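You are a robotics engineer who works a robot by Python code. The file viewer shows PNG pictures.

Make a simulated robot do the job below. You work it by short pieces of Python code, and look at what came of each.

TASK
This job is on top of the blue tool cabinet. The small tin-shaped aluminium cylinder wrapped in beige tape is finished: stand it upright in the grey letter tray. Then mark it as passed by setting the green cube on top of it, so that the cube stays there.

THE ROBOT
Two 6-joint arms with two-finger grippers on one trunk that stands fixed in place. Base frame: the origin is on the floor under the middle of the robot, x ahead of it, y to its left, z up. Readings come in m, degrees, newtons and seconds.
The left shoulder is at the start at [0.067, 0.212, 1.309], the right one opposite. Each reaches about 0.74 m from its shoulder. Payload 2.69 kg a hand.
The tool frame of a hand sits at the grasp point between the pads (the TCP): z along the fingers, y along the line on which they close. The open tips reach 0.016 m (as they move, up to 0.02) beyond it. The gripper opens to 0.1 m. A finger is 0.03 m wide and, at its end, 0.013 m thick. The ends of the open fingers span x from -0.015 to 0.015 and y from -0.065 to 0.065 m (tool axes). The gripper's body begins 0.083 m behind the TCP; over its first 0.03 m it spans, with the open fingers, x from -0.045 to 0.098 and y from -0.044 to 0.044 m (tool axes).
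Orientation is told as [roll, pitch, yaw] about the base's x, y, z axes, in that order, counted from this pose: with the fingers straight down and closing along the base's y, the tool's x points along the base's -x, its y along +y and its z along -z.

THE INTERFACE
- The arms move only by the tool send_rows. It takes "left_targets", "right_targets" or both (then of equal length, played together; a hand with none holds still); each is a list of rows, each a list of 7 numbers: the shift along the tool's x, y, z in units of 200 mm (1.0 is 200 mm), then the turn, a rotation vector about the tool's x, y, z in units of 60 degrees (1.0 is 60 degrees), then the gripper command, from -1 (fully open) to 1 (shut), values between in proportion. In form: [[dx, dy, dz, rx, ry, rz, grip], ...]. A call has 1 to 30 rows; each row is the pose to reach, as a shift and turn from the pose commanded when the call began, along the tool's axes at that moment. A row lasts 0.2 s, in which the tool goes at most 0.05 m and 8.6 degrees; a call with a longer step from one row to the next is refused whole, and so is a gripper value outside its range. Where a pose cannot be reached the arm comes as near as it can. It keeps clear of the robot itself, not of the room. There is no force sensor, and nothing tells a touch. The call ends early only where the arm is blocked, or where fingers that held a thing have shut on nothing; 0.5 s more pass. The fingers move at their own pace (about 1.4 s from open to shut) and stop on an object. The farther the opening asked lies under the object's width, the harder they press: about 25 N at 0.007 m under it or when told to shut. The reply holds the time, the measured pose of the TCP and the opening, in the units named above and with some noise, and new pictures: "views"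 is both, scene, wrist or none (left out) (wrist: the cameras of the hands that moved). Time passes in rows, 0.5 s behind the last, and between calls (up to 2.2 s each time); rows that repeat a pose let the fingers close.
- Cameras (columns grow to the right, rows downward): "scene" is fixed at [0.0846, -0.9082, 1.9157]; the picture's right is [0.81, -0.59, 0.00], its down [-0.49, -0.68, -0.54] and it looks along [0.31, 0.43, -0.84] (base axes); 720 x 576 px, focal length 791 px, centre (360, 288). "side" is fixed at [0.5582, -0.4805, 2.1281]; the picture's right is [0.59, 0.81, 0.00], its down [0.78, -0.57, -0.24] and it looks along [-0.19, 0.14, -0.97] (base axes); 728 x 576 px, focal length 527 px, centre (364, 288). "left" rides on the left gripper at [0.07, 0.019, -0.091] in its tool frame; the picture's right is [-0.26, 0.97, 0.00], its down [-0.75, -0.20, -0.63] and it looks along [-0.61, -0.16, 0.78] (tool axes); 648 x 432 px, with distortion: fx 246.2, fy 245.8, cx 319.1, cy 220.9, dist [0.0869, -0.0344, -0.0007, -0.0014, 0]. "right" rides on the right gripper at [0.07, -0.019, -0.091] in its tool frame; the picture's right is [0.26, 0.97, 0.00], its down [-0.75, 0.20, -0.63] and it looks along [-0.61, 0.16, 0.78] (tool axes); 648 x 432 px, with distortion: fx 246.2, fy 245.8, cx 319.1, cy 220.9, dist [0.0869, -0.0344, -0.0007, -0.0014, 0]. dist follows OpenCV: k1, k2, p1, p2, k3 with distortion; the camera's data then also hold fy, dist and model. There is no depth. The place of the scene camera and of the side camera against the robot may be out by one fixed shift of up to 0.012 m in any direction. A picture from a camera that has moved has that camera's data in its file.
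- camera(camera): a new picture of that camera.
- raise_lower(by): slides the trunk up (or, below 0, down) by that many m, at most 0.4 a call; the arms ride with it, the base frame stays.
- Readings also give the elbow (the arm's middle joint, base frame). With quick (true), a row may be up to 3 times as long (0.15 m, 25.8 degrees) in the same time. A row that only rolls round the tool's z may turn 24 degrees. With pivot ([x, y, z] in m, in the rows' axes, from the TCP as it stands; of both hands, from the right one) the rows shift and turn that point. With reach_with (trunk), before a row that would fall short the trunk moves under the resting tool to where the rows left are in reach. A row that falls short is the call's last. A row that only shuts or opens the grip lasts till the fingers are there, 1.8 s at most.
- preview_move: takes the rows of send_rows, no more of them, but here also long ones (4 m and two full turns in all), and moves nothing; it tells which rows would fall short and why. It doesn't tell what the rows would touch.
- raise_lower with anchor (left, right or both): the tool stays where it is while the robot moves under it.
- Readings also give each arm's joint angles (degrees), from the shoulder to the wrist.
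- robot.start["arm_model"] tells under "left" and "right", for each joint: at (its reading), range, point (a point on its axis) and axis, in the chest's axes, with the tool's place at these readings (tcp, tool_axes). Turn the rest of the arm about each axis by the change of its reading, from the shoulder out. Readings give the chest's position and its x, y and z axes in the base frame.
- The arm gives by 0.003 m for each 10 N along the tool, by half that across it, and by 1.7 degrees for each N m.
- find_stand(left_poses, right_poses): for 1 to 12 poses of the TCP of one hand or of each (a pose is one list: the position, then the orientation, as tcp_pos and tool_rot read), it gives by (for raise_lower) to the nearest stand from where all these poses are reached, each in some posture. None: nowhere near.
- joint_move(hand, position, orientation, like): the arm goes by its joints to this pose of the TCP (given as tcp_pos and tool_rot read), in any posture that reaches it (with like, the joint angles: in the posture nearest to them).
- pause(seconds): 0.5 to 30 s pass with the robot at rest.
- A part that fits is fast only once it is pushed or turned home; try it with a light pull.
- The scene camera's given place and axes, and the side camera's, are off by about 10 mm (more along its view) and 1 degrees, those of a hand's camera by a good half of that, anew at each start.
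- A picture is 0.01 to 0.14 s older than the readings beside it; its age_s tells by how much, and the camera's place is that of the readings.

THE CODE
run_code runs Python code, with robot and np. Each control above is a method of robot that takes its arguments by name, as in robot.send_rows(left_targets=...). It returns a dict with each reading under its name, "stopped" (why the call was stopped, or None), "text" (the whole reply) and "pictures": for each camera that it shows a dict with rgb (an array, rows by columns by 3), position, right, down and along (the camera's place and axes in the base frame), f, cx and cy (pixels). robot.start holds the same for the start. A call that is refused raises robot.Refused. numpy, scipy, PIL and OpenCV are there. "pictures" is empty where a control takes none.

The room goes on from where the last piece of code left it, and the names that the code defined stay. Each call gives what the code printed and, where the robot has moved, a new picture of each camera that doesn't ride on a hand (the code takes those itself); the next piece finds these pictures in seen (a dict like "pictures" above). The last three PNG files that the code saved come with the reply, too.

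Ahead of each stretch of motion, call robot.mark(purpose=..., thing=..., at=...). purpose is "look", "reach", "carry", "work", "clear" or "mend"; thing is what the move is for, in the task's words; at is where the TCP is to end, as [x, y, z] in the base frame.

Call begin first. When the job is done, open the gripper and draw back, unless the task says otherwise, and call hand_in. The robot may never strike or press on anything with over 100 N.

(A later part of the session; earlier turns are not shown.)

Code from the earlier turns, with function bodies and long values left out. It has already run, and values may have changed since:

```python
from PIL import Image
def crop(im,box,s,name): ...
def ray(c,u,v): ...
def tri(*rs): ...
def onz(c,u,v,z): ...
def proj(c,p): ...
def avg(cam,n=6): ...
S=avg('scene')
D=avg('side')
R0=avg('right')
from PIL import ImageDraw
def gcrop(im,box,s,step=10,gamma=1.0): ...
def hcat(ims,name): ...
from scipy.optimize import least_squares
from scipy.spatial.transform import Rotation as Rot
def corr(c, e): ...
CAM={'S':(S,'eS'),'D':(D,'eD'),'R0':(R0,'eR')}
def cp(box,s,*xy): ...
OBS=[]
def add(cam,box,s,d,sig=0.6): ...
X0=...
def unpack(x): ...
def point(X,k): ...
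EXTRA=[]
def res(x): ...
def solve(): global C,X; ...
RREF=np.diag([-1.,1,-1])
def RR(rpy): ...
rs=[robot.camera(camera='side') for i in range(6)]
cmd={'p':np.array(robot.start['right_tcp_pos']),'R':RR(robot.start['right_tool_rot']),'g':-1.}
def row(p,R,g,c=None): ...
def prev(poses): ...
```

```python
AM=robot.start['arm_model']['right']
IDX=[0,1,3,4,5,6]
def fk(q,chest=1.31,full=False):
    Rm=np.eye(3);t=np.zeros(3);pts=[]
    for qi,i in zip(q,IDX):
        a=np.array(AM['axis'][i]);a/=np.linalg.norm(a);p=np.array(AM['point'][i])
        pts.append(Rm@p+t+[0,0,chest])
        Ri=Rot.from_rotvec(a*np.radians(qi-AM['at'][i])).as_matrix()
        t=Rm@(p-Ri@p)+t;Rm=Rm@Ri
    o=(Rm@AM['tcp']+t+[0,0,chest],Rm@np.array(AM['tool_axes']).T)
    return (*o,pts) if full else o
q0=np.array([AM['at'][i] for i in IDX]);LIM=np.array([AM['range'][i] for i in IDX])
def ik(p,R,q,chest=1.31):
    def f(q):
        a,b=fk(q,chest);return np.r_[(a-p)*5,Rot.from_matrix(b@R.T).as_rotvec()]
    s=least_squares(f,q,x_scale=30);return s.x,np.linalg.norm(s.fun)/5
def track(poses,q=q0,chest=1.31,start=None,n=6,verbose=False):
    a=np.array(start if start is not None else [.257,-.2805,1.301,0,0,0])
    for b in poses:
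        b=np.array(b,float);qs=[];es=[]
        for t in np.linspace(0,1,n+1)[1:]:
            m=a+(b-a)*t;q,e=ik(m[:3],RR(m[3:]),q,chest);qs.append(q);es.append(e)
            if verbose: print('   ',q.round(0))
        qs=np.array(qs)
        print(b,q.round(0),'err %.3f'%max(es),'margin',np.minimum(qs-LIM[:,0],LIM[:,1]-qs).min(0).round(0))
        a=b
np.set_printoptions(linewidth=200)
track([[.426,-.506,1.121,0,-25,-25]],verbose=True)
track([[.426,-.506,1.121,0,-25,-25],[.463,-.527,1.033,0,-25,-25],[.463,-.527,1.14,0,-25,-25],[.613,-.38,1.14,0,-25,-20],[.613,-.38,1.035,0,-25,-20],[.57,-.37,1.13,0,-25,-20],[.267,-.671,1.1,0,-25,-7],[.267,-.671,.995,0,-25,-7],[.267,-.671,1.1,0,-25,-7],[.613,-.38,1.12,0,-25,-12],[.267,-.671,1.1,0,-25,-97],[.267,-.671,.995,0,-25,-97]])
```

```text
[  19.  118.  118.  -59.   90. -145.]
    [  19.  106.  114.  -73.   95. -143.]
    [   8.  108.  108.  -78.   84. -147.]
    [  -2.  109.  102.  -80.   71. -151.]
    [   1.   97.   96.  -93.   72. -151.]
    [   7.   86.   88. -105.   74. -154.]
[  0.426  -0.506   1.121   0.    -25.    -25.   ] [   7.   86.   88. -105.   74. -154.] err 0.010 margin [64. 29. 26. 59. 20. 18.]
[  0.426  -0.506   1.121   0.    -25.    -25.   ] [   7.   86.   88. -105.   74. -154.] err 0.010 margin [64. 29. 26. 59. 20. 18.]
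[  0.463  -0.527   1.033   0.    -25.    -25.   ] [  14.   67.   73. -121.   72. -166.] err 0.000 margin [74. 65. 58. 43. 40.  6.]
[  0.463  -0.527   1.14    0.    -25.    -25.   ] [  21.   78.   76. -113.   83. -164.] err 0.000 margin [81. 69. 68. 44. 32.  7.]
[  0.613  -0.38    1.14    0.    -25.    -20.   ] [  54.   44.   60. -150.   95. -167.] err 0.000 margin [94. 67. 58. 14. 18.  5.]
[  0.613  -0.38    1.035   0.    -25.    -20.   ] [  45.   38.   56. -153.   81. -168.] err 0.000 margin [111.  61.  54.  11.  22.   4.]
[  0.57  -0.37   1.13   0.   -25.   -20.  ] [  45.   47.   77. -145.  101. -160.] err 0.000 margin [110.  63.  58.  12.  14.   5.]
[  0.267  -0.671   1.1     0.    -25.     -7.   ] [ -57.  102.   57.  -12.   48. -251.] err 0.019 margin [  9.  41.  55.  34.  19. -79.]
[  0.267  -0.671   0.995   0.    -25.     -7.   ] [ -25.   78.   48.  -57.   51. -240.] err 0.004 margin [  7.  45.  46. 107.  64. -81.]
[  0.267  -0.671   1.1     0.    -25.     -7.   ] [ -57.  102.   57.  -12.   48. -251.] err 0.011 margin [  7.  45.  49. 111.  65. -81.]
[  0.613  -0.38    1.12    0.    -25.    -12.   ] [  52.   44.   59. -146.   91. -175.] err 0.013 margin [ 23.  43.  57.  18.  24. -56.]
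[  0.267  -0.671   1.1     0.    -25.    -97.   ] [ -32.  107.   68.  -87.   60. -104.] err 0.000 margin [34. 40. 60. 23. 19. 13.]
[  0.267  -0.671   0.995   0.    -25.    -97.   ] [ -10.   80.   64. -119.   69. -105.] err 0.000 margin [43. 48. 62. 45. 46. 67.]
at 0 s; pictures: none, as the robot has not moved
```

```python
qa=np.array([14,67,73,-121,72,-166.])
for pos in [(.463,-.527,1.033),(.60,-.39,1.04),(.60,-.39,1.13),(.62,-.41,1.04),(.62,-.41,1.13)]:
  for tilt in [-20,-25]:
    for yaw in [-25,-30,-35,-45]:
        q,e=ik(np.array(pos),RR([0,tilt,yaw]),qa)
        print(pos,tilt,yaw,q.round(0),'%.3f'%e,np.minimum(q-LIM[:,0],LIM[:,1]-q).min().round(0))
for tilt in [-20,-25]:
  for pos in [(.267,-.671,.995),(.27,-.645,1.06),(.275,-.63,1.08),(.35,-.6,1.09)]:
    q,e=ik(np.array(pos),RR([0,tilt,-97]),np.array([-10,80,64,-119,69,-105.]))
    print(pos,tilt,q.round(0),'%.3f'%e,fk(q,full=True)[2][2])
```

```text
(0.463, -0.527, 1.033) -20 -25 [  19.   65.   67. -122.   78. -170.] 0.000 2.0
(0.463, -0.527, 1.033) -20 -30 [  19.   65.   68. -124.   79. -164.] 0.000 8.0
(0.463, -0.527, 1.033) -20 -35 [  20.   64.   69. -127.   81. -158.] 0.000 14.0
(0.463, -0.527, 1.033) -20 -45 [  22.   63.   70. -132.   84. -147.] 0.000 25.0
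(0.463, -0.527, 1.033) -25 -25 [  14.   67.   73. -121.   72. -166.] 0.000 6.0
(0.463, -0.527, 1.033) -25 -30 [  15.   66.   74. -124.   74. -160.] 0.000 12.0
(0.463, -0.527, 1.033) -25 -35 [  16.   66.   75. -128.   76. -154.] 0.000 18.0
(0.463, -0.527, 1.033) -25 -45 [  18.   64.   76. -134.   81. -143.] 0.000 29.0
(0.6, -0.39, 1.04) -20 -25 [  48.   40.   53. -153.   86. -165.] 0.000 7.0
(0.6, -0.39, 1.04) -20 -30 [  48.   39.   53. -155.   87. -160.] 0.000 9.0
(0.6, -0.39, 1.04) -20 -35 [  49.   38.   53. -157.   88. -155.] 0.000 7.0
(0.6, -0.39, 1.04) -20 -45 [  50.   37.   51. -162.   90. -145.] 0.000 2.0
(0.6, -0.39, 1.04) -25 -25 [  43.   40.   60. -153.   84. -162.] 0.000 10.0
(0.6, -0.39, 1.04) -25 -30 [  44.   39.   60. -156.   86. -157.] 0.000 8.0
(0.6, -0.39, 1.04) -25 -35 [  45.   38.   60. -159.   87. -152.] 0.000 5.0
(0.6, -0.39, 1.04) -25 -45 [  47.   36.   59. -164.   90. -142.] 0.000 -0.0
(0.6, -0.39, 1.13) -20 -25 [  55.   44.   57. -151.   98. -164.] 0.000 8.0
(0.6, -0.39, 1.13) -20 -30 [  56.   44.   57. -153.   99. -160.] 0.000 11.0
(0.6, -0.39, 1.13) -20 -35 [  56.   43.   57. -155.  100. -155.] 0.000 9.0
(0.6, -0.39, 1.13) -20 -45 [  58.   41.   55. -160.  102. -146.] 0.000 4.0
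(0.6, -0.39, 1.13) -25 -25 [  51.   45.   64. -150.   96. -162.] 0.000 10.0
(0.6, -0.39, 1.13) -25 -30 [  52.   44.   65. -153.   98. -157.] 0.000 11.0
(0.6, -0.39, 1.13) -25 -35 [  53.   43.   64. -156.   99. -152.] 0.000 8.0
(0.6, -0.39, 1.13) -25 -45 [  55.   41.   63. -162.  102. -143.] 0.000 2.0
(0.62, -0.41, 1.04) -20 -25 [  54.   40.   37. -153.   79. -171.] 0.000 1.0
(0.62, -0.41, 1.04) -20 -30 [  55.   39.   37. -156.   79. -166.] 0.000 6.0
(0.62, -0.41, 1.04) -20 -35 [  56.   39.   36. -158.   80. -160.] 0.000 6.0
(0.62, -0.41, 1.04) -20 -45 [  58.   37.   34. -163.   81. -150.] 0.000 1.0
(0.62, -0.41, 1.04) -25 -25 [  49.   40.   47. -153.   78. -168.] 0.000 4.0
(0.62, -0.41, 1.04) -25 -30 [  50.   39.   47. -156.   79. -162.] 0.000 8.0
(0.62, -0.41, 1.04) -25 -35 [  50.   39.   47. -159.   80. -157.] 0.000 5.0
(0.62, -0.41, 1.04) -25 -45 [  53.   37.   45. -165.   82. -146.] 0.000 -1.0
(0.62, -0.41, 1.13) -20 -25 [  61.   44.   43. -153.   92. -170.] 0.000 2.0
(0.62, -0.41, 1.13) -20 -30 [  61.   44.   43. -155.   92. -165.] 0.000 7.0
(0.62, -0.41, 1.13) -20 -35 [  62.   43.   43. -157.   93. -160.] 0.000 7.0
(0.62, -0.41, 1.13) -20 -45 [  64.   41.   41. -162.   94. -151.] 0.000 2.0
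(0.62, -0.41, 1.13) -25 -25 [  56.   45.   52. -152.   91. -167.] 0.000 5.0
(0.62, -0.41, 1.13) -25 -30 [  57.   44.   53. -155.   92. -162.] 0.000 9.0
(0.62, -0.41, 1.13) -25 -35 [  57.   43.   52. -158.   93. -157.] 0.000 6.0
(0.62, -0.41, 1.13) -25 -45 [  59.   41.   51. -163.   95. -148.] 0.000 1.0
(0.267, -0.671, 0.995) -20 [  -9.   80.   59. -113.   69. -112.] 0.000 [ 0.0741 -0.4962  1.2576]
(0.27, -0.645, 1.06) -20 [ -21.   95.   71.  -98.   68. -103.] 0.000 [ 0.0681 -0.5001  1.3324]
(0.275, -0.63, 1.08) -20 [-27. 103.  74. -90.  64. -99.] 0.000 [ 0.0762 -0.4949  1.3675]
(0.35, -0.6, 1.09) -20 [  11.   82.   72. -120.   94. -100.] 0.000 [ 0.1231 -0.4949  1.2771]
(0.267, -0.671, 0.995) -25 [ -10.   80.   64. -119.   69. -105.] 0.000 [ 0.0707 -0.4964  1.2585]
(0.27, -0.645, 1.06) -25 [ -21.   96.   75. -104.   68.  -96.] 0.000 [ 0.0687 -0.4998  1.3352]
(0.275, -0.63, 1.08) -25 [-27. 103.  79. -97.  65. -92.] 0.000 [ 0.0775 -0.4946  1.3688]
(0.35, -0.6, 1.09) -25 [  10.   81.   76. -126.   95.  -96.] 0.000 [ 0.1229 -0.4945  1.2736]
at 0 s; pictures: none, as the robot has not moved
```

```python
RG=RR([0,-25,-30])
grasp=np.array([.463,-.527,1.032])
pre=grasp-0.10*RG[:,2]
qp,e=ik(pre,RG,qa);print(pre,qp,e)
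for t in np.linspace(0,1,11):
    p,Rm,pts=fk(q0+(qp-q0)*t,full=True);print(p,Rot.from_matrix(Rm@RREF).as_euler('xyz',degrees=True).round(0),pts[2])
```

```text
[ 0.4264 -0.5059  1.1226] [   8.9092   84.7192   88.8973 -108.3545   77.0793 -147.9333] 1.9204047567671133e-09
[ 0.2561 -0.2811  1.302 ] [ 0. -0.  0.] [ 0.0643 -0.4244  1.5066]
[ 0.2826 -0.3006  1.2947] [ 0. -4. -1.] [ 0.0725 -0.4393  1.4893]
[ 0.3082 -0.3211  1.2859] [ 0. -8. -3.] [ 0.0802 -0.4528  1.4706]
[ 0.3324 -0.3427  1.2752] [  1. -12.  -6.] [ 0.0873 -0.4646  1.4507]
[ 0.3549 -0.3653  1.2623] [  1. -15.  -8.] [ 0.0938 -0.4748  1.4296]
[ 0.375  -0.3888  1.2468] [  1. -18. -12.] [ 0.0997 -0.4831  1.4076]
[ 0.3923 -0.4129  1.2283] [  2. -21. -15.] [ 0.1047 -0.4897  1.3848]
[ 0.4065 -0.4372  1.2067] [  2. -22. -19.] [ 0.1091 -0.4944  1.3614]
[ 0.4171 -0.4612  1.1819] [  1. -24. -23.] [ 0.1126 -0.4972  1.3375]
[ 0.4238 -0.4843  1.1538] [  1. -25. -26.] [ 0.1153 -0.4981  1.3134]
[ 0.4264 -0.5059  1.1226] [ -0. -25. -30.] [ 0.1171 -0.497   1.2892]
at 0 s; pictures: none, as the robot has not moved
```

```python
robot.mark(purpose='reach',thing='aluminium cylinder wrapped in beige tape',at=[float(a) for a in grasp])
like=[float(a) for a in np.insert(qp,2,0)]
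r=robot.joint_move(hand='right',position=[float(a) for a in pre],orientation=[0,-25,-30],like=like)
print(r['text'])
cmd={'p':pre.copy(),'R':RG.copy(),'g':-1.}
R1=avg('right');S1=avg('scene',3);D1=avg('side',3)
print({k:v for k,v in R1.items() if k!='rgb'})
Image.fromarray(R1['rgb']).resize((1296,864),Image.BICUBIC).save('c.png')
```

```text
time_s: 2.0
left_tcp_pos: [0.272, 0.2864, 1.1768]
left_tool_rot: [0.0, 0.1, -0.3]
left_finger_gap: 0.1
left_joint angles: [-9.1, 133.7, 0.0, 130.3, -59.1, 55.9, -148.7]
left_elbow: [0.1165, 0.4194, 1.5021]
right_tcp_pos: [0.4265, -0.5065, 1.1226]
right_tool_rot: [0.2, -24.8, -30.0]
right_finger_gap: 0.1002
right_joint angles: [9.2, 84.9, 0.0, 88.4, -107.8, 77.2, -148.5]
right_elbow: [0.1177, -0.4981, 1.2882]
trunk travel left (down, up): [-0.867, 0.073]
chest position: [0.0003, 0.0005, 1.3094]
chest axes: [[1.0, 0.0, -0.0001], [0.0, 1.0, 0.0001], [0.0001, -0.0001, 1.0]]
{'position': array([ 0.3284, -0.4738,  1.1754]), 'right': array([ 0.2779,  0.9549, -0.105 ]), 'down': array([ 0.4601, -0.0363,  0.8872]), 'along': array([ 0.8432, -0.2949, -0.4494]), 'f': 246.2, 'cx': 319.1, 'cy': 220.9, 'fy': 245.8, 'dist': array([ 0.0869, -0.0344, -0.0007, -0.0014,  0.    ]), 'model': 'radial', 'age_s': 0.056}
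at 2 s; pictures: scene, side, c.png
```

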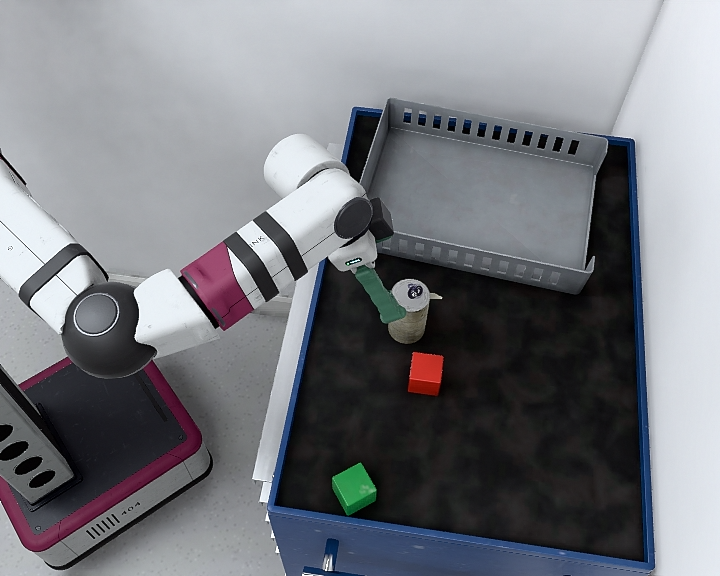

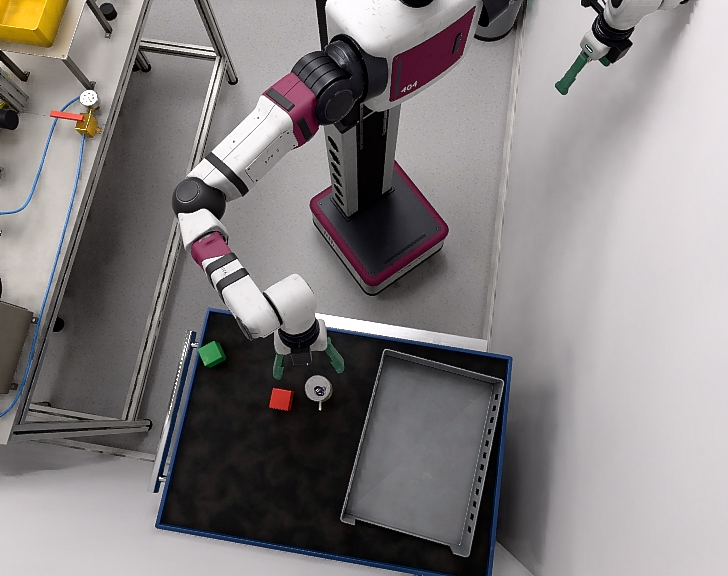

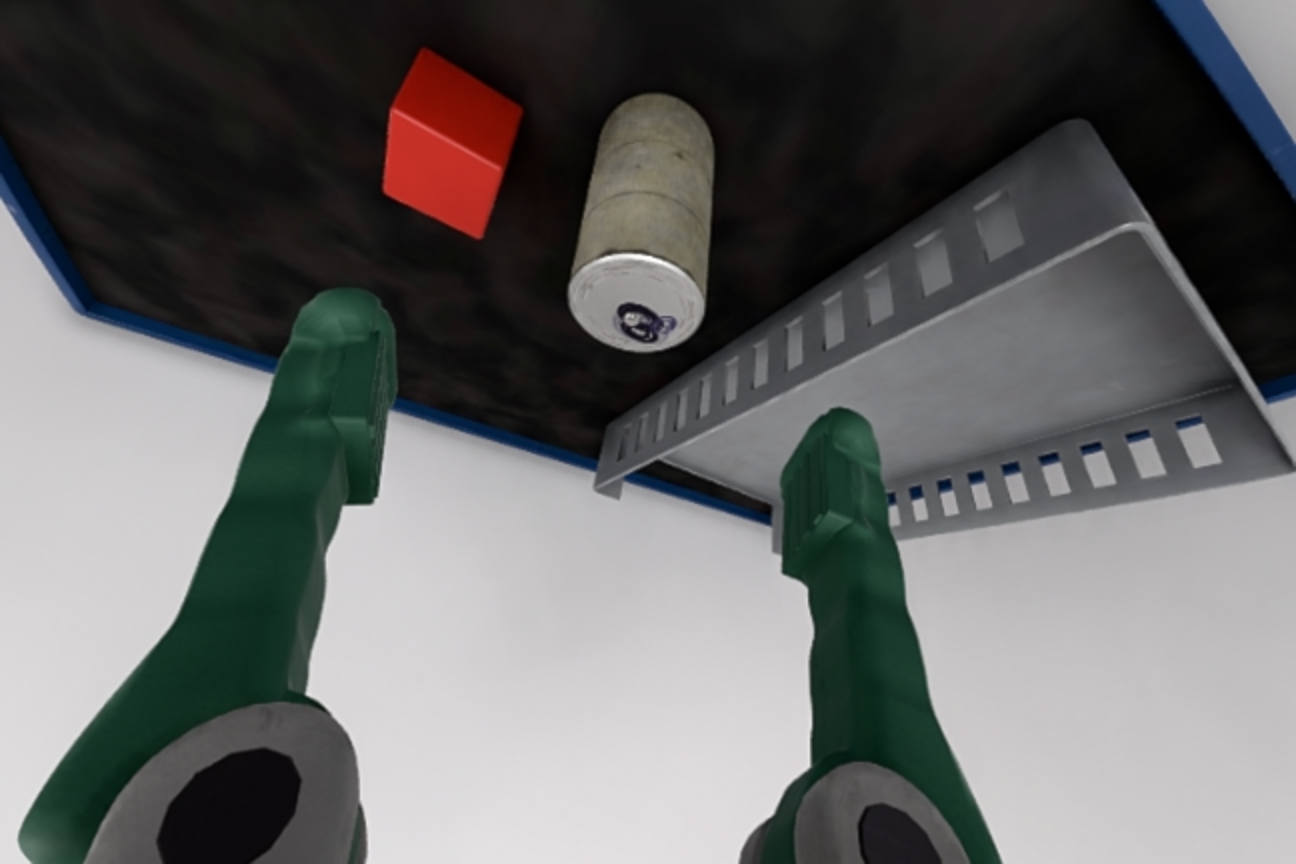

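```python
hcat([gcrop(R1['rgb'],(180,15,370,185),7,gamma=.8)],'a.png')
hcat([gcrop(R1['rgb'],(480,45,648,250),6,gamma=.8)],'b.png')
hcat([gcrop(D1['rgb'],(260,330,360,420),8),gcrop(S1['rgb'],(350,260,440,350),8)],'c.png')
```

```text
at 2 s; pictures: a.png, b.png, c.png
```

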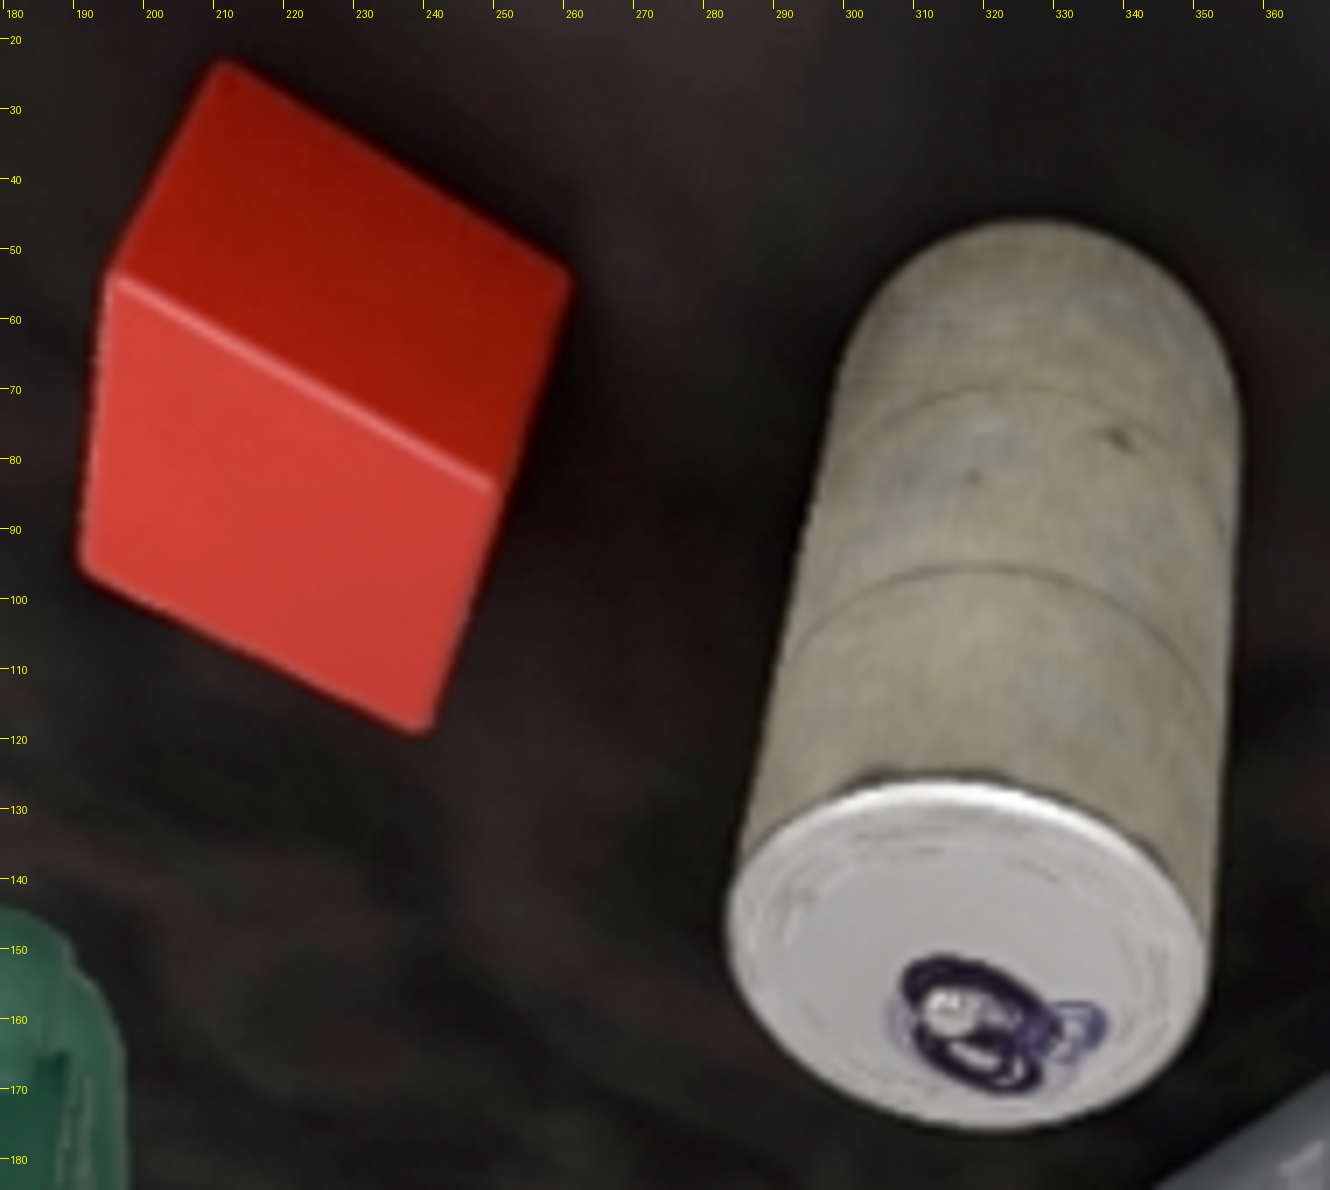

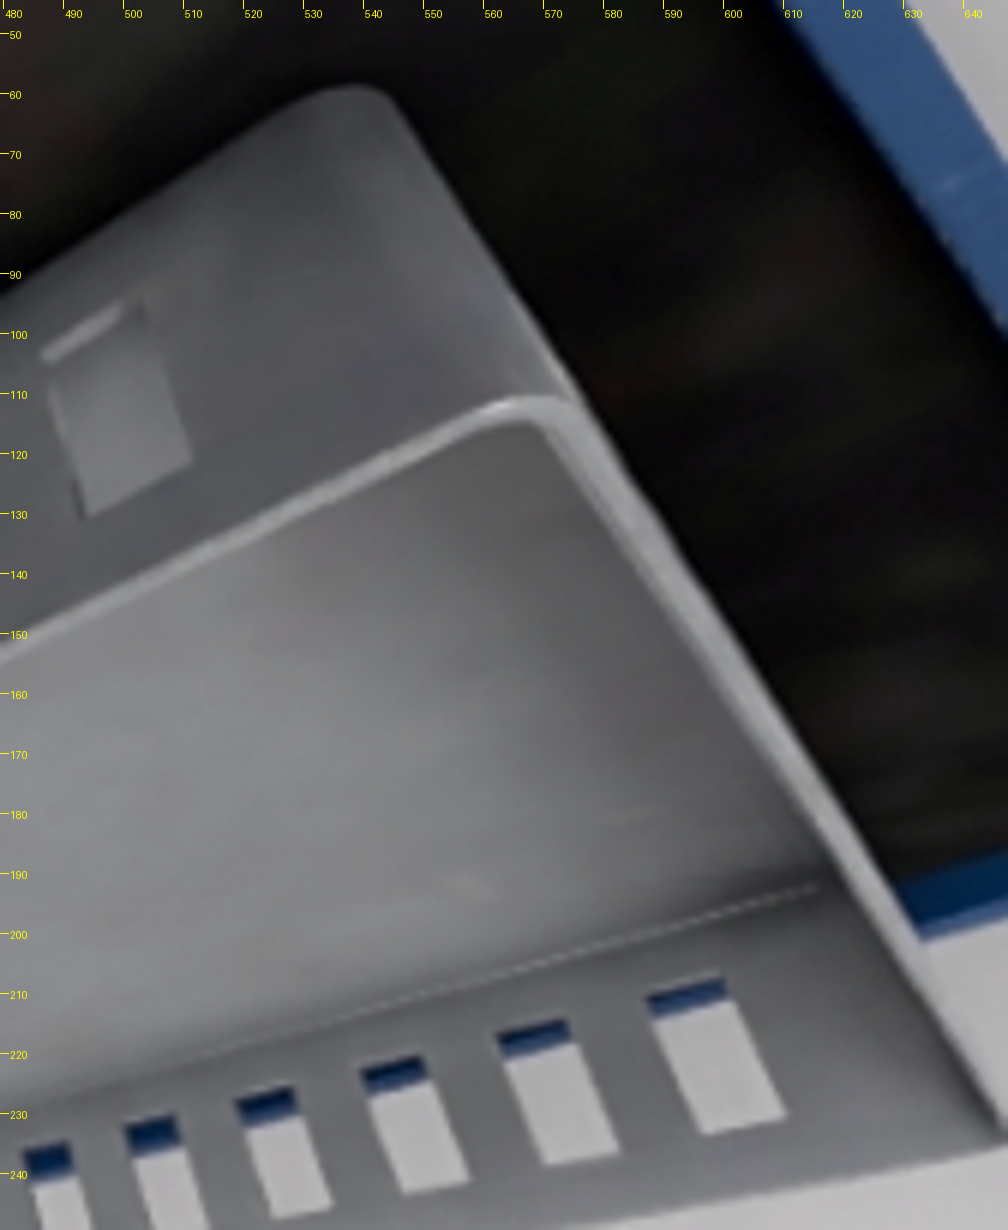

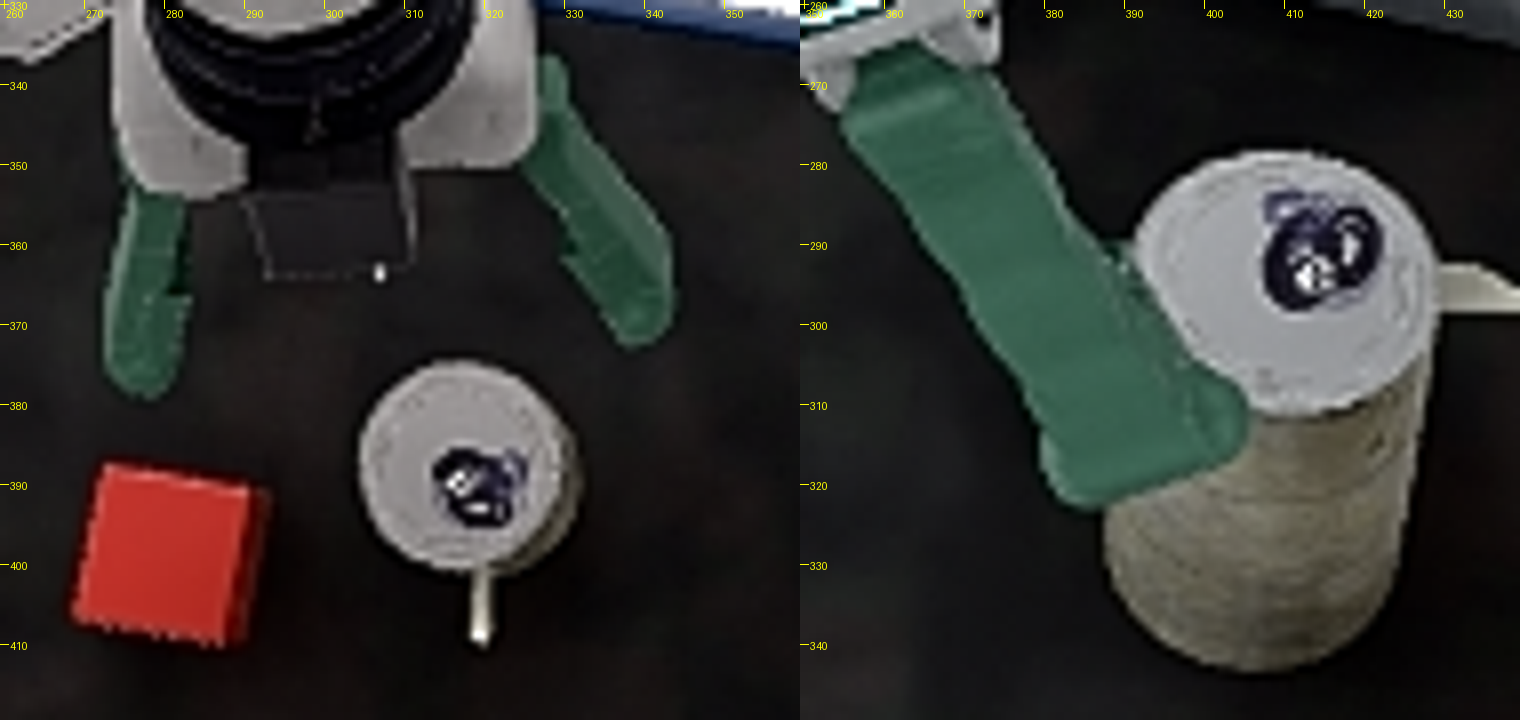

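```python
CAM['R1']=(R1,'eR')
add('R1',(180,15),7,{'r0t':(503,490),'r1t':(428,741),'r2t':(76,572),'r3t':(107,272),'r3b':(218,54),'r0b':(578,275),'mark':(972,1024)})
add('R1',(480,45),6,{'T0':(538,405),'T1':(1015,1140)},1.5)
add('R1',(0,0),2,{'K3':(76,314),'T3':(596,488),'T2':(776,555)},1.5)
def circ(cam,box,s,pts,zf,key='c',sig=.0005):
    uv=[cp(box,s,*p) for p in pts]
    def f(X,C):
        z=zf(X);return np.array([np.linalg.norm(onz(C[cam],*p,z)[:2]-X[key][:2])-X['c'][3] for p in uv])/sig
    EXTRA.append(f)
ztop=lambda X:X['zt'][0]+X['c'][2]-.001
zbot=lambda X:X['zt'][0]+.001
circ('R1',(180,15),7,[(726,925),(760,1020),(860,1103),(990,1132),(1120,1095),(1210,965),(1150,850),(950,775),(800,822)],ztop)
circ('R1',(180,15),7,[(850,340),(920,250),(1035,215),(1150,255),(1228,360)],zbot)
circ('S',(350-100,260),8,[(1105,540),(1150,632),(1255,672),(1350,640),(1397,570)],zbot,sig=.001)
R1pose=(np.array(r['right_tcp_pos']),RR(r['right_tool_rot']))
def tips(X,C):
    p,Rm=R1pose
    a=proj(C['D'],p+Rm@[-.010,-.057,.011])[0]-cp((260,330),8,143,368)
    b=proj(C['D'],p+Rm@[-.010,.057,.011])[0]-cp((260,330),8,637,320)
    c=proj(C['S'],p+Rm@[0,-.058,.011])[0]-cp((250,260),8,1145,440)
    return np.r_[a,b,c]/1.5
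EXTRA.append(tips)
solve();print(tips(X,C)*1.5)
hcat([gcrop(R0['rgb'],(135,135,215,265),7,gamma=.7),gcrop(R0['rgb'],(375,190,455,320),7,gamma=.7)],'a.png')
for y in(-.05,.05):
  for x in (.015,-.015):
    for z in (-.016,.016):
        print(x,y,z,proj(C['R1'],R1pose[0]+R1pose[1]@[x,y,z]))
```

```text
eS [-0.0029  0.014   0.0083  0.0006  0.001  -0.0004] [0.0041 0.0046 0.0036 0.0044 0.0042 0.0043]
eD [-0.0019  0.0015 -0.0017  0.0037  0.0045  0.0159] [0.0058 0.005  0.0041 0.0055 0.0061 0.0048]
eR [0.0011 0.0058 0.0012 0.0068 0.0004 0.0013] [0.0025 0.0027 0.0027 0.0015 0.0022 0.0013]
zt [0.9609] [0.0028]
g [ 0.2664 -0.6646  0.6575  0.0394] [0.0011 0.0014 0.0098 0.0004]
r [ 0.4327 -0.5968  1.5643  0.0396] [0.0013 0.0014 0.0069 0.0003]
c [ 0.4635 -0.52    0.0878  0.0256] [0.0014 0.0015 0.0008 0.0003]
tab [ 0.5008 -0.5416  1.0326] [0.0017 0.0017 0.0033]
mark [ 0.4703 -0.5213] [0.0014 0.0015]
T0 [ 0.4795 -0.3626] [0.0017 0.0021]
T1 [ 0.6735 -0.2061] [0.0025 0.0032]
T2 [ 0.8871 -0.4706] [0.0034 0.0029]
T3 [ 0.6929 -0.6272] [0.0026 0.0021]
zT [1.0252] [0.0029]
K0 [ 0.1689 -0.6212] [0.0017 0.0019]
K1 [ 0.6498 -0.1433] [0.0028 0.0035]
K2 [ 0.9735 -0.468 ] [0.0046 0.0036]
K3 [ 0.4907 -0.9463] [0.0021 0.0027]
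zK [0.9704] [0.0031]
F1 [ 0.6713 -0.2166] [0.003  0.0038]
F2 [ 0.8762 -0.4704] [0.0039 0.0031]
zF [0.9707] [0.0046]
cost 31.57248164204893 250
bad R1 T2 [7.6713 1.063 ]
[ 1.3422  0.1119  0.3448 -0.4938  0.2395  0.2026]
0.015 -0.05 -0.016 [[169.1173 184.9839]]
0.015 -0.05 0.016 [[203.2447 147.0497]]
-0.015 -0.05 -0.016 [[176.7021 246.6096]]
-0.015 -0.05 0.016 [[204.9395 202.055 ]]
0.015 0.05 -0.016 [[433.0208 240.4018]]
0.015 0.05 0.016 [[409.838  196.9904]]
-0.015 0.05 -0.016 [[399.1264 284.1788]]
-0.015 0.05 0.016 [[384.6268 238.5929]]
at 2 s; pictures: a.png
```

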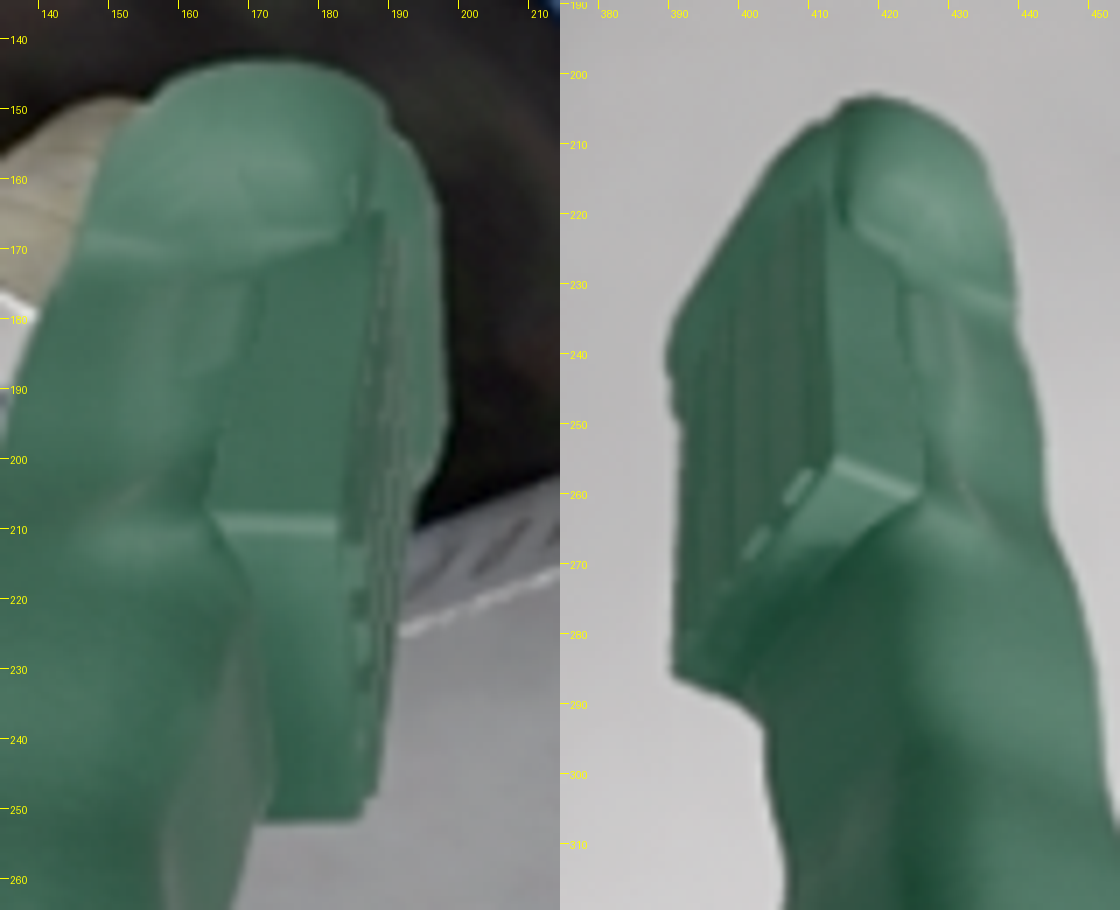

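```python
OBS[:]=[o for o in OBS if not(o[0]=='R1' and o[1]=='T2')]
X0['pad']=[.010,.046,-.018]
# nominal camera in the tool frame
def toolcam(c,e):
    o=dict(c);o['position']=np.array([.0705,-.0190,-.0906])
    o['right']=np.array([.2588,.9659,0]);o['along']=np.array([-.6090,.1632,.7762]);o['down']=np.cross(o['along'],o['right'])
    return corr(o,e)
print(R1pose[1].T@(R1['position']-R1pose[0]),R1pose[1].T@R1['right'],R1pose[1].T@R1['along'])
p0,Rm0=np.array(robot.start['right_tcp_pos']),RR(robot.start['right_tool_rot'])
print(Rm0.T@(R0['position']-p0),Rm0.T@R0['right'],Rm0.T@R0['along'])
def pads(X,C):
    a,b,c=X['pad'];p,Rm=R1pose
    pts=np.array([[a,-b,c],[a,b,c],[-a,-b,c],[-a,b,c]])
    return ((proj(C['R1'],p+pts@Rm.T)-[(182.7,208.5),(413.5,255),(186,251.3),(390.5,286)])/.7).ravel()
EXTRA.append(pads)
solve();print(pads(X,C)*.7,tips(X,C)*1.5)
```

```text
[ 0.0698 -0.0204 -0.0905] [ 0.259   0.9659 -0.0006] [-0.6082  0.1635  0.7767]
[ 0.0705 -0.0199 -0.0906] [ 0.2607  0.9653 -0.0017] [-0.609   0.1658  0.7756]
eS [-0.0026  0.0127  0.0054  0.0015  0.0014 -0.0005] [0.004  0.0044 0.0032 0.0043 0.0042 0.0041]
eD [-0.0018  0.0009 -0.0049  0.0045  0.004   0.0155] [0.0058 0.005  0.0034 0.0055 0.0061 0.0044]
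eR [ 0.0021  0.0064 -0.0012  0.0078  0.0001  0.0016] [0.0023 0.0025 0.0017 0.0002 0.0021 0.0013]
zt [0.9601] [0.0025]
g [ 0.2668 -0.6646  0.6608  0.0395] [0.001  0.0012 0.0095 0.0004]
r [ 0.433  -0.5962  1.5674  0.0396] [0.001  0.0009 0.0065 0.0003]
c [ 0.4637 -0.5192  0.0879  0.0256] [0.0012 0.0007 0.0007 0.0002]
tab [ 0.5011 -0.5407  1.0319] [0.0015 0.0012 0.0031]
mark [ 0.4705 -0.5204] [0.0013 0.0007]
T0 [ 0.4794 -0.3618] [0.0017 0.0012]
T1 [ 0.6731 -0.2048] [0.0025 0.002 ]
T2 [ 0.8879 -0.4676] [0.003  0.0019]
T3 [ 0.6938 -0.6258] [0.0022 0.0016]
zT [1.0243] [0.0026]
K0 [ 0.1692 -0.6216] [0.0017 0.0018]
K1 [ 0.6488 -0.1418] [0.0027 0.0024]
K2 [ 0.9739 -0.4656] [0.0043 0.0028]
K3 [ 0.4918 -0.9459] [0.0016 0.0027]
zK [0.97] [0.003]
F1 [ 0.6707 -0.2149] [0.0029 0.0029]
F2 [ 0.8767 -0.4682] [0.0036 0.0022]
zF [0.9701] [0.0045]
pad [ 0.0105  0.0433 -0.0207] [0.0003 0.0009 0.0028]
cost 24.49196561063771 259
[-0.134   0.3481  0.1457 -0.3616  0.091   0.0419 -0.0383 -0.1007] [ 0.9904  0.1226 -0.015  -0.2804  0.3963  0.2848]
at 2 s; pictures: none, as the robot has not moved
```

```python
from scipy.spatial.transform import Slerp
def gap2g(w): return 1-2*w/.1
def rounded(pts,rad):
    pts=[np.array(p,float) for p in pts];out=[pts[0]]
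    rad=np.broadcast_to(rad,max(len(pts)-2,0))
    for i in range(1,len(pts)-1):
        a,b,c=pts[i-1:i+2];la=np.linalg.norm(a-b);lc=np.linalg.norm(c-b)
        A=b+(a-b)/la*min(rad[i-1],la*(1 if i==1 else .5));B=b+(c-b)/lc*min(rad[i-1],lc*(1 if i==len(pts)-2 else .5))
        for t in np.linspace(0,1,15): out.append((1-t)**2*A+2*t*(1-t)*b+t*t*B)
    out.append(pts[-1]);return np.array(out)
def plan(way,R=None,g=None,n=8,rad=.04,rspan=(0,1),gspan=(0,1)):
    R=cmd['R'] if R is None else R;g=cmd['g'] if g is None else g
    pts=rounded([cmd['p'],*way],rad);s=np.r_[0,np.cumsum(np.linalg.norm(np.diff(pts,axis=0),axis=1))]
    sl=Slerp([0,1],Rot.from_matrix([cmd['R'],R]));out=[]
    for t in np.linspace(0,1,n+1)[1:]:
        u=.5-.5*np.cos(np.pi*t)
        p=np.array([np.interp(u*s[-1],s,pts[:,k]) for k in range(3)])
        tr=np.clip((t-rspan[0])/(rspan[1]-rspan[0]),0,1);tr=.5*tr+.5*(.5-.5*np.cos(np.pi*tr))
        tg=np.clip((t-gspan[0])/(gspan[1]-gspan[0]),0,1)
        out.append((p,sl(min(tr,1)).as_matrix(),cmd['g']+(g-cmd['g'])*tg))
    return out
def rows_of(pl): return [[float(a) for a in row(*x)] for x in pl]
def check(pl):
    ps=[cmd['p']]+[x[0] for x in pl];Rs=[cmd['R']]+[x[1] for x in pl]
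    print('max step',max(np.linalg.norm(a-b) for a,b in zip(ps,ps[1:])),max(np.degrees(Rot.from_matrix(a.T@b).magnitude()) for a,b in zip(Rs,Rs[1:])))
    t=robot.preview_move(right_targets=rows_of(pl))['text'];print(t);return t
def go(pl):
    global cmd,r
    r=robot.send_rows(right_targets=rows_of(pl))
    cmd={'p':pl[-1][0].copy(),'R':pl[-1][1].copy(),'g':pl[-1][2]}
    print('stopped',r['stopped'],'cmd',cmd['p'],'is',r['right_tcp_pos'],r['right_tool_rot'],'gap',r['right_finger_gap'],r['right_joint angles'],r['chest position'])
    return r
grasp=np.array([.4637,-.5192,1.024])
pl=plan([grasp-.055*RG[:,2],grasp],g=gap2g(.074),n=7,gspan=(0,.6))
t=check(pl)
if 'fall short' not in t or 'no row' in t.lower():
    robot.mark(purpose='reach',thing='aluminium cylinder wrapped in beige tape',at=[float(a) for a in grasp])
    go(pl)
    R2=avg('right',4)
    def ring(c,ctr,rad,n=60):
        a=np.linspace(0,2*np.pi,n);return proj(c,np.array(ctr)+rad*np.stack([np.cos(a),np.sin(a),0*a],1))
    def overlay(c,curves,name,s=2):
        I=Image.fromarray(c['rgb']).resize((c['rgb'].shape[1]*s,c['rgb'].shape[0]*s),Image.BICUBIC);d=ImageDraw.Draw(I)
        for cv in curves: d.line([tuple((p+.5)*s) for p in cv],fill='yellow')
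        I.save(name)
    c2=corr(R2,X['eR'])
    overlay(c2,[ring(c2,point(X,'ctop'),X['c'][3]),ring(c2,[*X['c'][:2],X['zt'][0]],X['c'][3])],'c.png')
```

```text
max step 0.023698765926578828 1.5902773407317582e-15
every row is in reach
stopped None cmd [ 0.4637 -0.5192  1.024 ] is [0.4644, -0.5173, 1.0247] [0.2, -24.9, -29.9] gap 0.0737 [14.8, 65.1, 0.0, 75.2, -125.7, 74.4, -158.7] [0.0002, 0.0004, 1.3094]
at 4 s; pictures: scene, side, c.png
```

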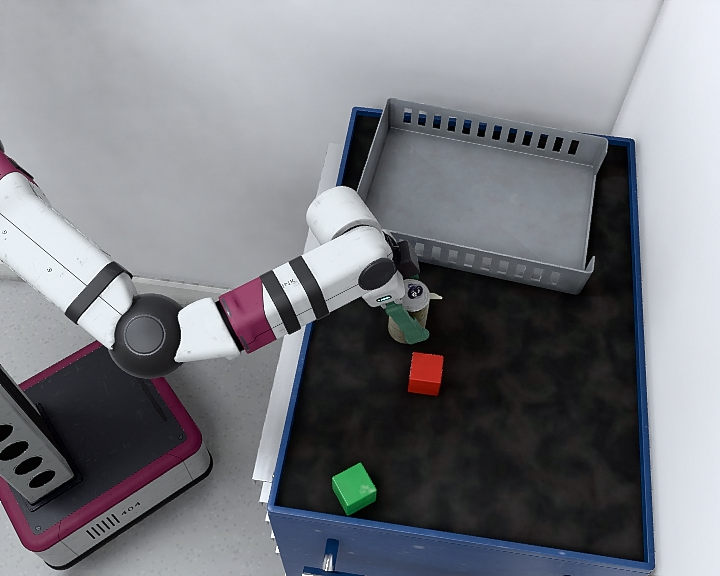

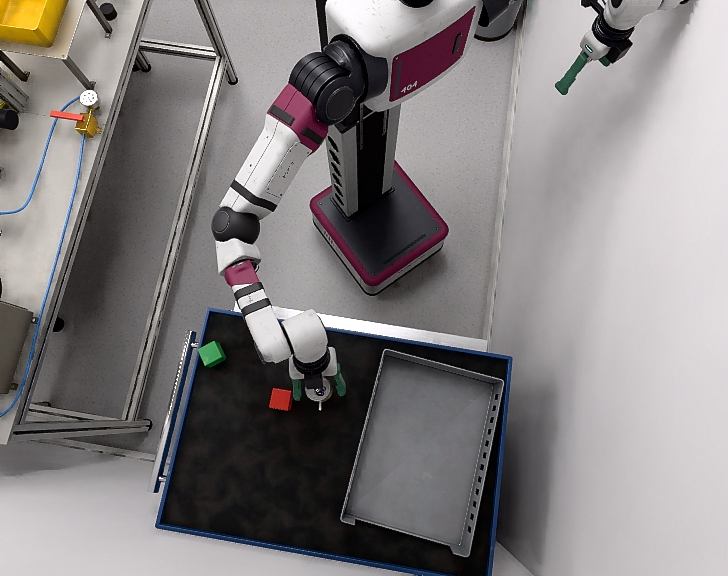

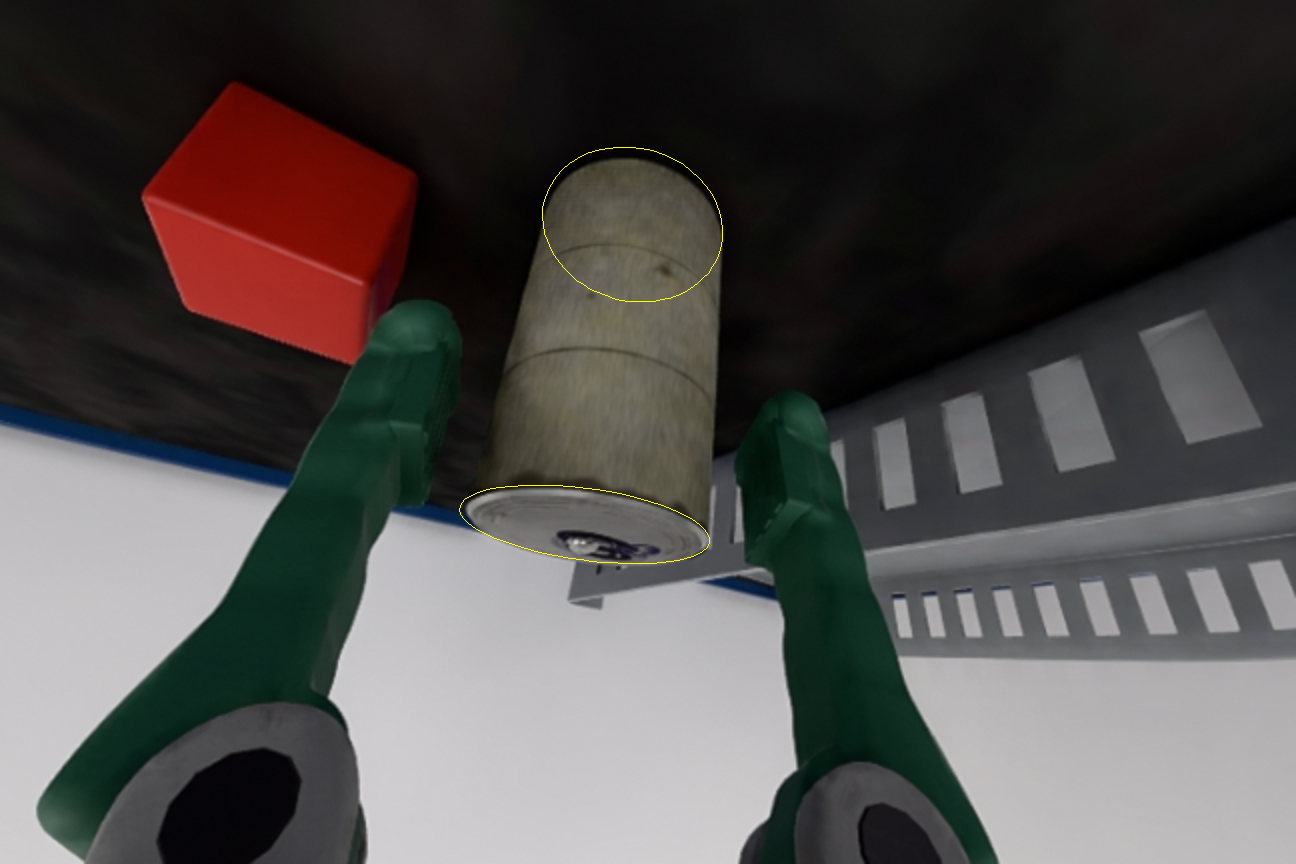

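```python
CAM['R2']=(R2,'eR')
add('R2',(0,0),2,{'r3b':(234,79),'r0b':(419,175),'r3t':(140,196),'r0t':(367,285),'r2t':(186,310)},1.0)
circ('R2',(0,0),2,[(550,200),(580,168),(625,157),(675,170),(712,208)],zbot,sig=.001)
solve()
go([(cmd['p'],cmd['R'],1.)])
print(r['text'])
R3=avg('right',4);c3=corr(R3,X['eR'])
overlay(c3,[ring(c3,point(X,'ctop'),X['c'][3]),ring(c3,[*X['c'][:2],X['zt'][0]],X['c'][3])],'c.png')
hcat([gcrop(R2['rgb'],(410,110,648,340),5,gamma=.7)],'b.png')
```

```text
eS [-0.0008  0.0154  0.007  -0.0002  0.0036  0.0003] [0.004  0.0043 0.003  0.0043 0.0041 0.0033]
eD [-0.0032  0.0034 -0.003   0.0028  0.0037  0.0148] [0.0058 0.0049 0.0032 0.0055 0.0061 0.004 ]
eR [-0.0053  0.0054  0.0006  0.008  -0.0024  0.002 ] [0.0016 0.0021 0.0017 0.0002 0.0021 0.0012]
zt [0.9583] [0.0022]
g [ 0.2674 -0.6645  0.6611  0.0395] [0.001  0.001  0.0095 0.0004]
r [ 0.4341 -0.5966  1.5644  0.0394] [0.001  0.0008 0.0057 0.0002]
c [ 0.4649 -0.5195  0.0875  0.0258] [0.0012 0.0006 0.0005 0.0002]
tab [ 0.5023 -0.5412  1.0304] [0.0015 0.0012 0.0031]
mark [ 0.4718 -0.5209] [0.0012 0.0007]
T0 [ 0.4801 -0.3619] [0.0017 0.0011]
T1 [ 0.6753 -0.2046] [0.0025 0.0017]
T2 [ 0.8902 -0.469 ] [0.0028 0.0018]
T3 [ 0.6949 -0.6269] [0.0021 0.0016]
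zT [1.0236] [0.0026]
K0 [ 0.1698 -0.6214] [0.0016 0.0016]
K1 [ 0.6517 -0.1418] [0.0027 0.0021]
K2 [ 0.9765 -0.467 ] [0.004  0.0027]
K3 [ 0.4921 -0.9466] [0.0015 0.0024]
zK [0.9689] [0.0028]
F1 [ 0.6733 -0.2151] [0.0029 0.0027]
F2 [ 0.8791 -0.4693] [0.0034 0.0022]
zF [0.9687] [0.0044]
pad [ 0.0108  0.044  -0.0183] [0.0003 0.0009 0.0028]
cost 39.98466868657916 274
stopped None cmd [ 0.4637 -0.5192  1.024 ] is [0.4634, -0.5178, 1.0253] [0.1, -24.9, -30.0] gap 0.0504 [14.7, 65.1, 0.0, 75.1, -125.7, 74.3, -158.6] [0.0001, 0.0007, 1.3094]
time_s: 5.0
left_tcp_pos: [0.272, 0.2865, 1.1769]
left_tool_rot: [0.0, 0.1, -0.3]
left_finger_gap: 0.1
left_joint angles: [-9.1, 133.8, 0.0, 130.3, -59.1, 55.9, -148.7]
left_elbow: [0.1165, 0.4194, 1.5021]
right_tcp_pos: [0.4634, -0.5178, 1.0253]
right_tool_rot: [0.1, -24.9, -30.0]
right_finger_gap: 0.0504
right_joint angles: [14.7, 65.1, 0.0, 75.1, -125.7, 74.3, -158.6]
right_elbow: [0.15, -0.4693, 1.1994]
right joints allow a turn about the tool's z of: [330.0, -10.0]
trunk travel left (down, up): [-0.867, 0.073]
chest position: [0.0001, 0.0007, 1.3094]
chest axes: [[1.0, -0.0001, 0.0], [0.0001, 1.0, -0.0001], [0.0, 0.0001, 1.0]]
at 5 s; pictures: scene, side, c.png, b.png
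```

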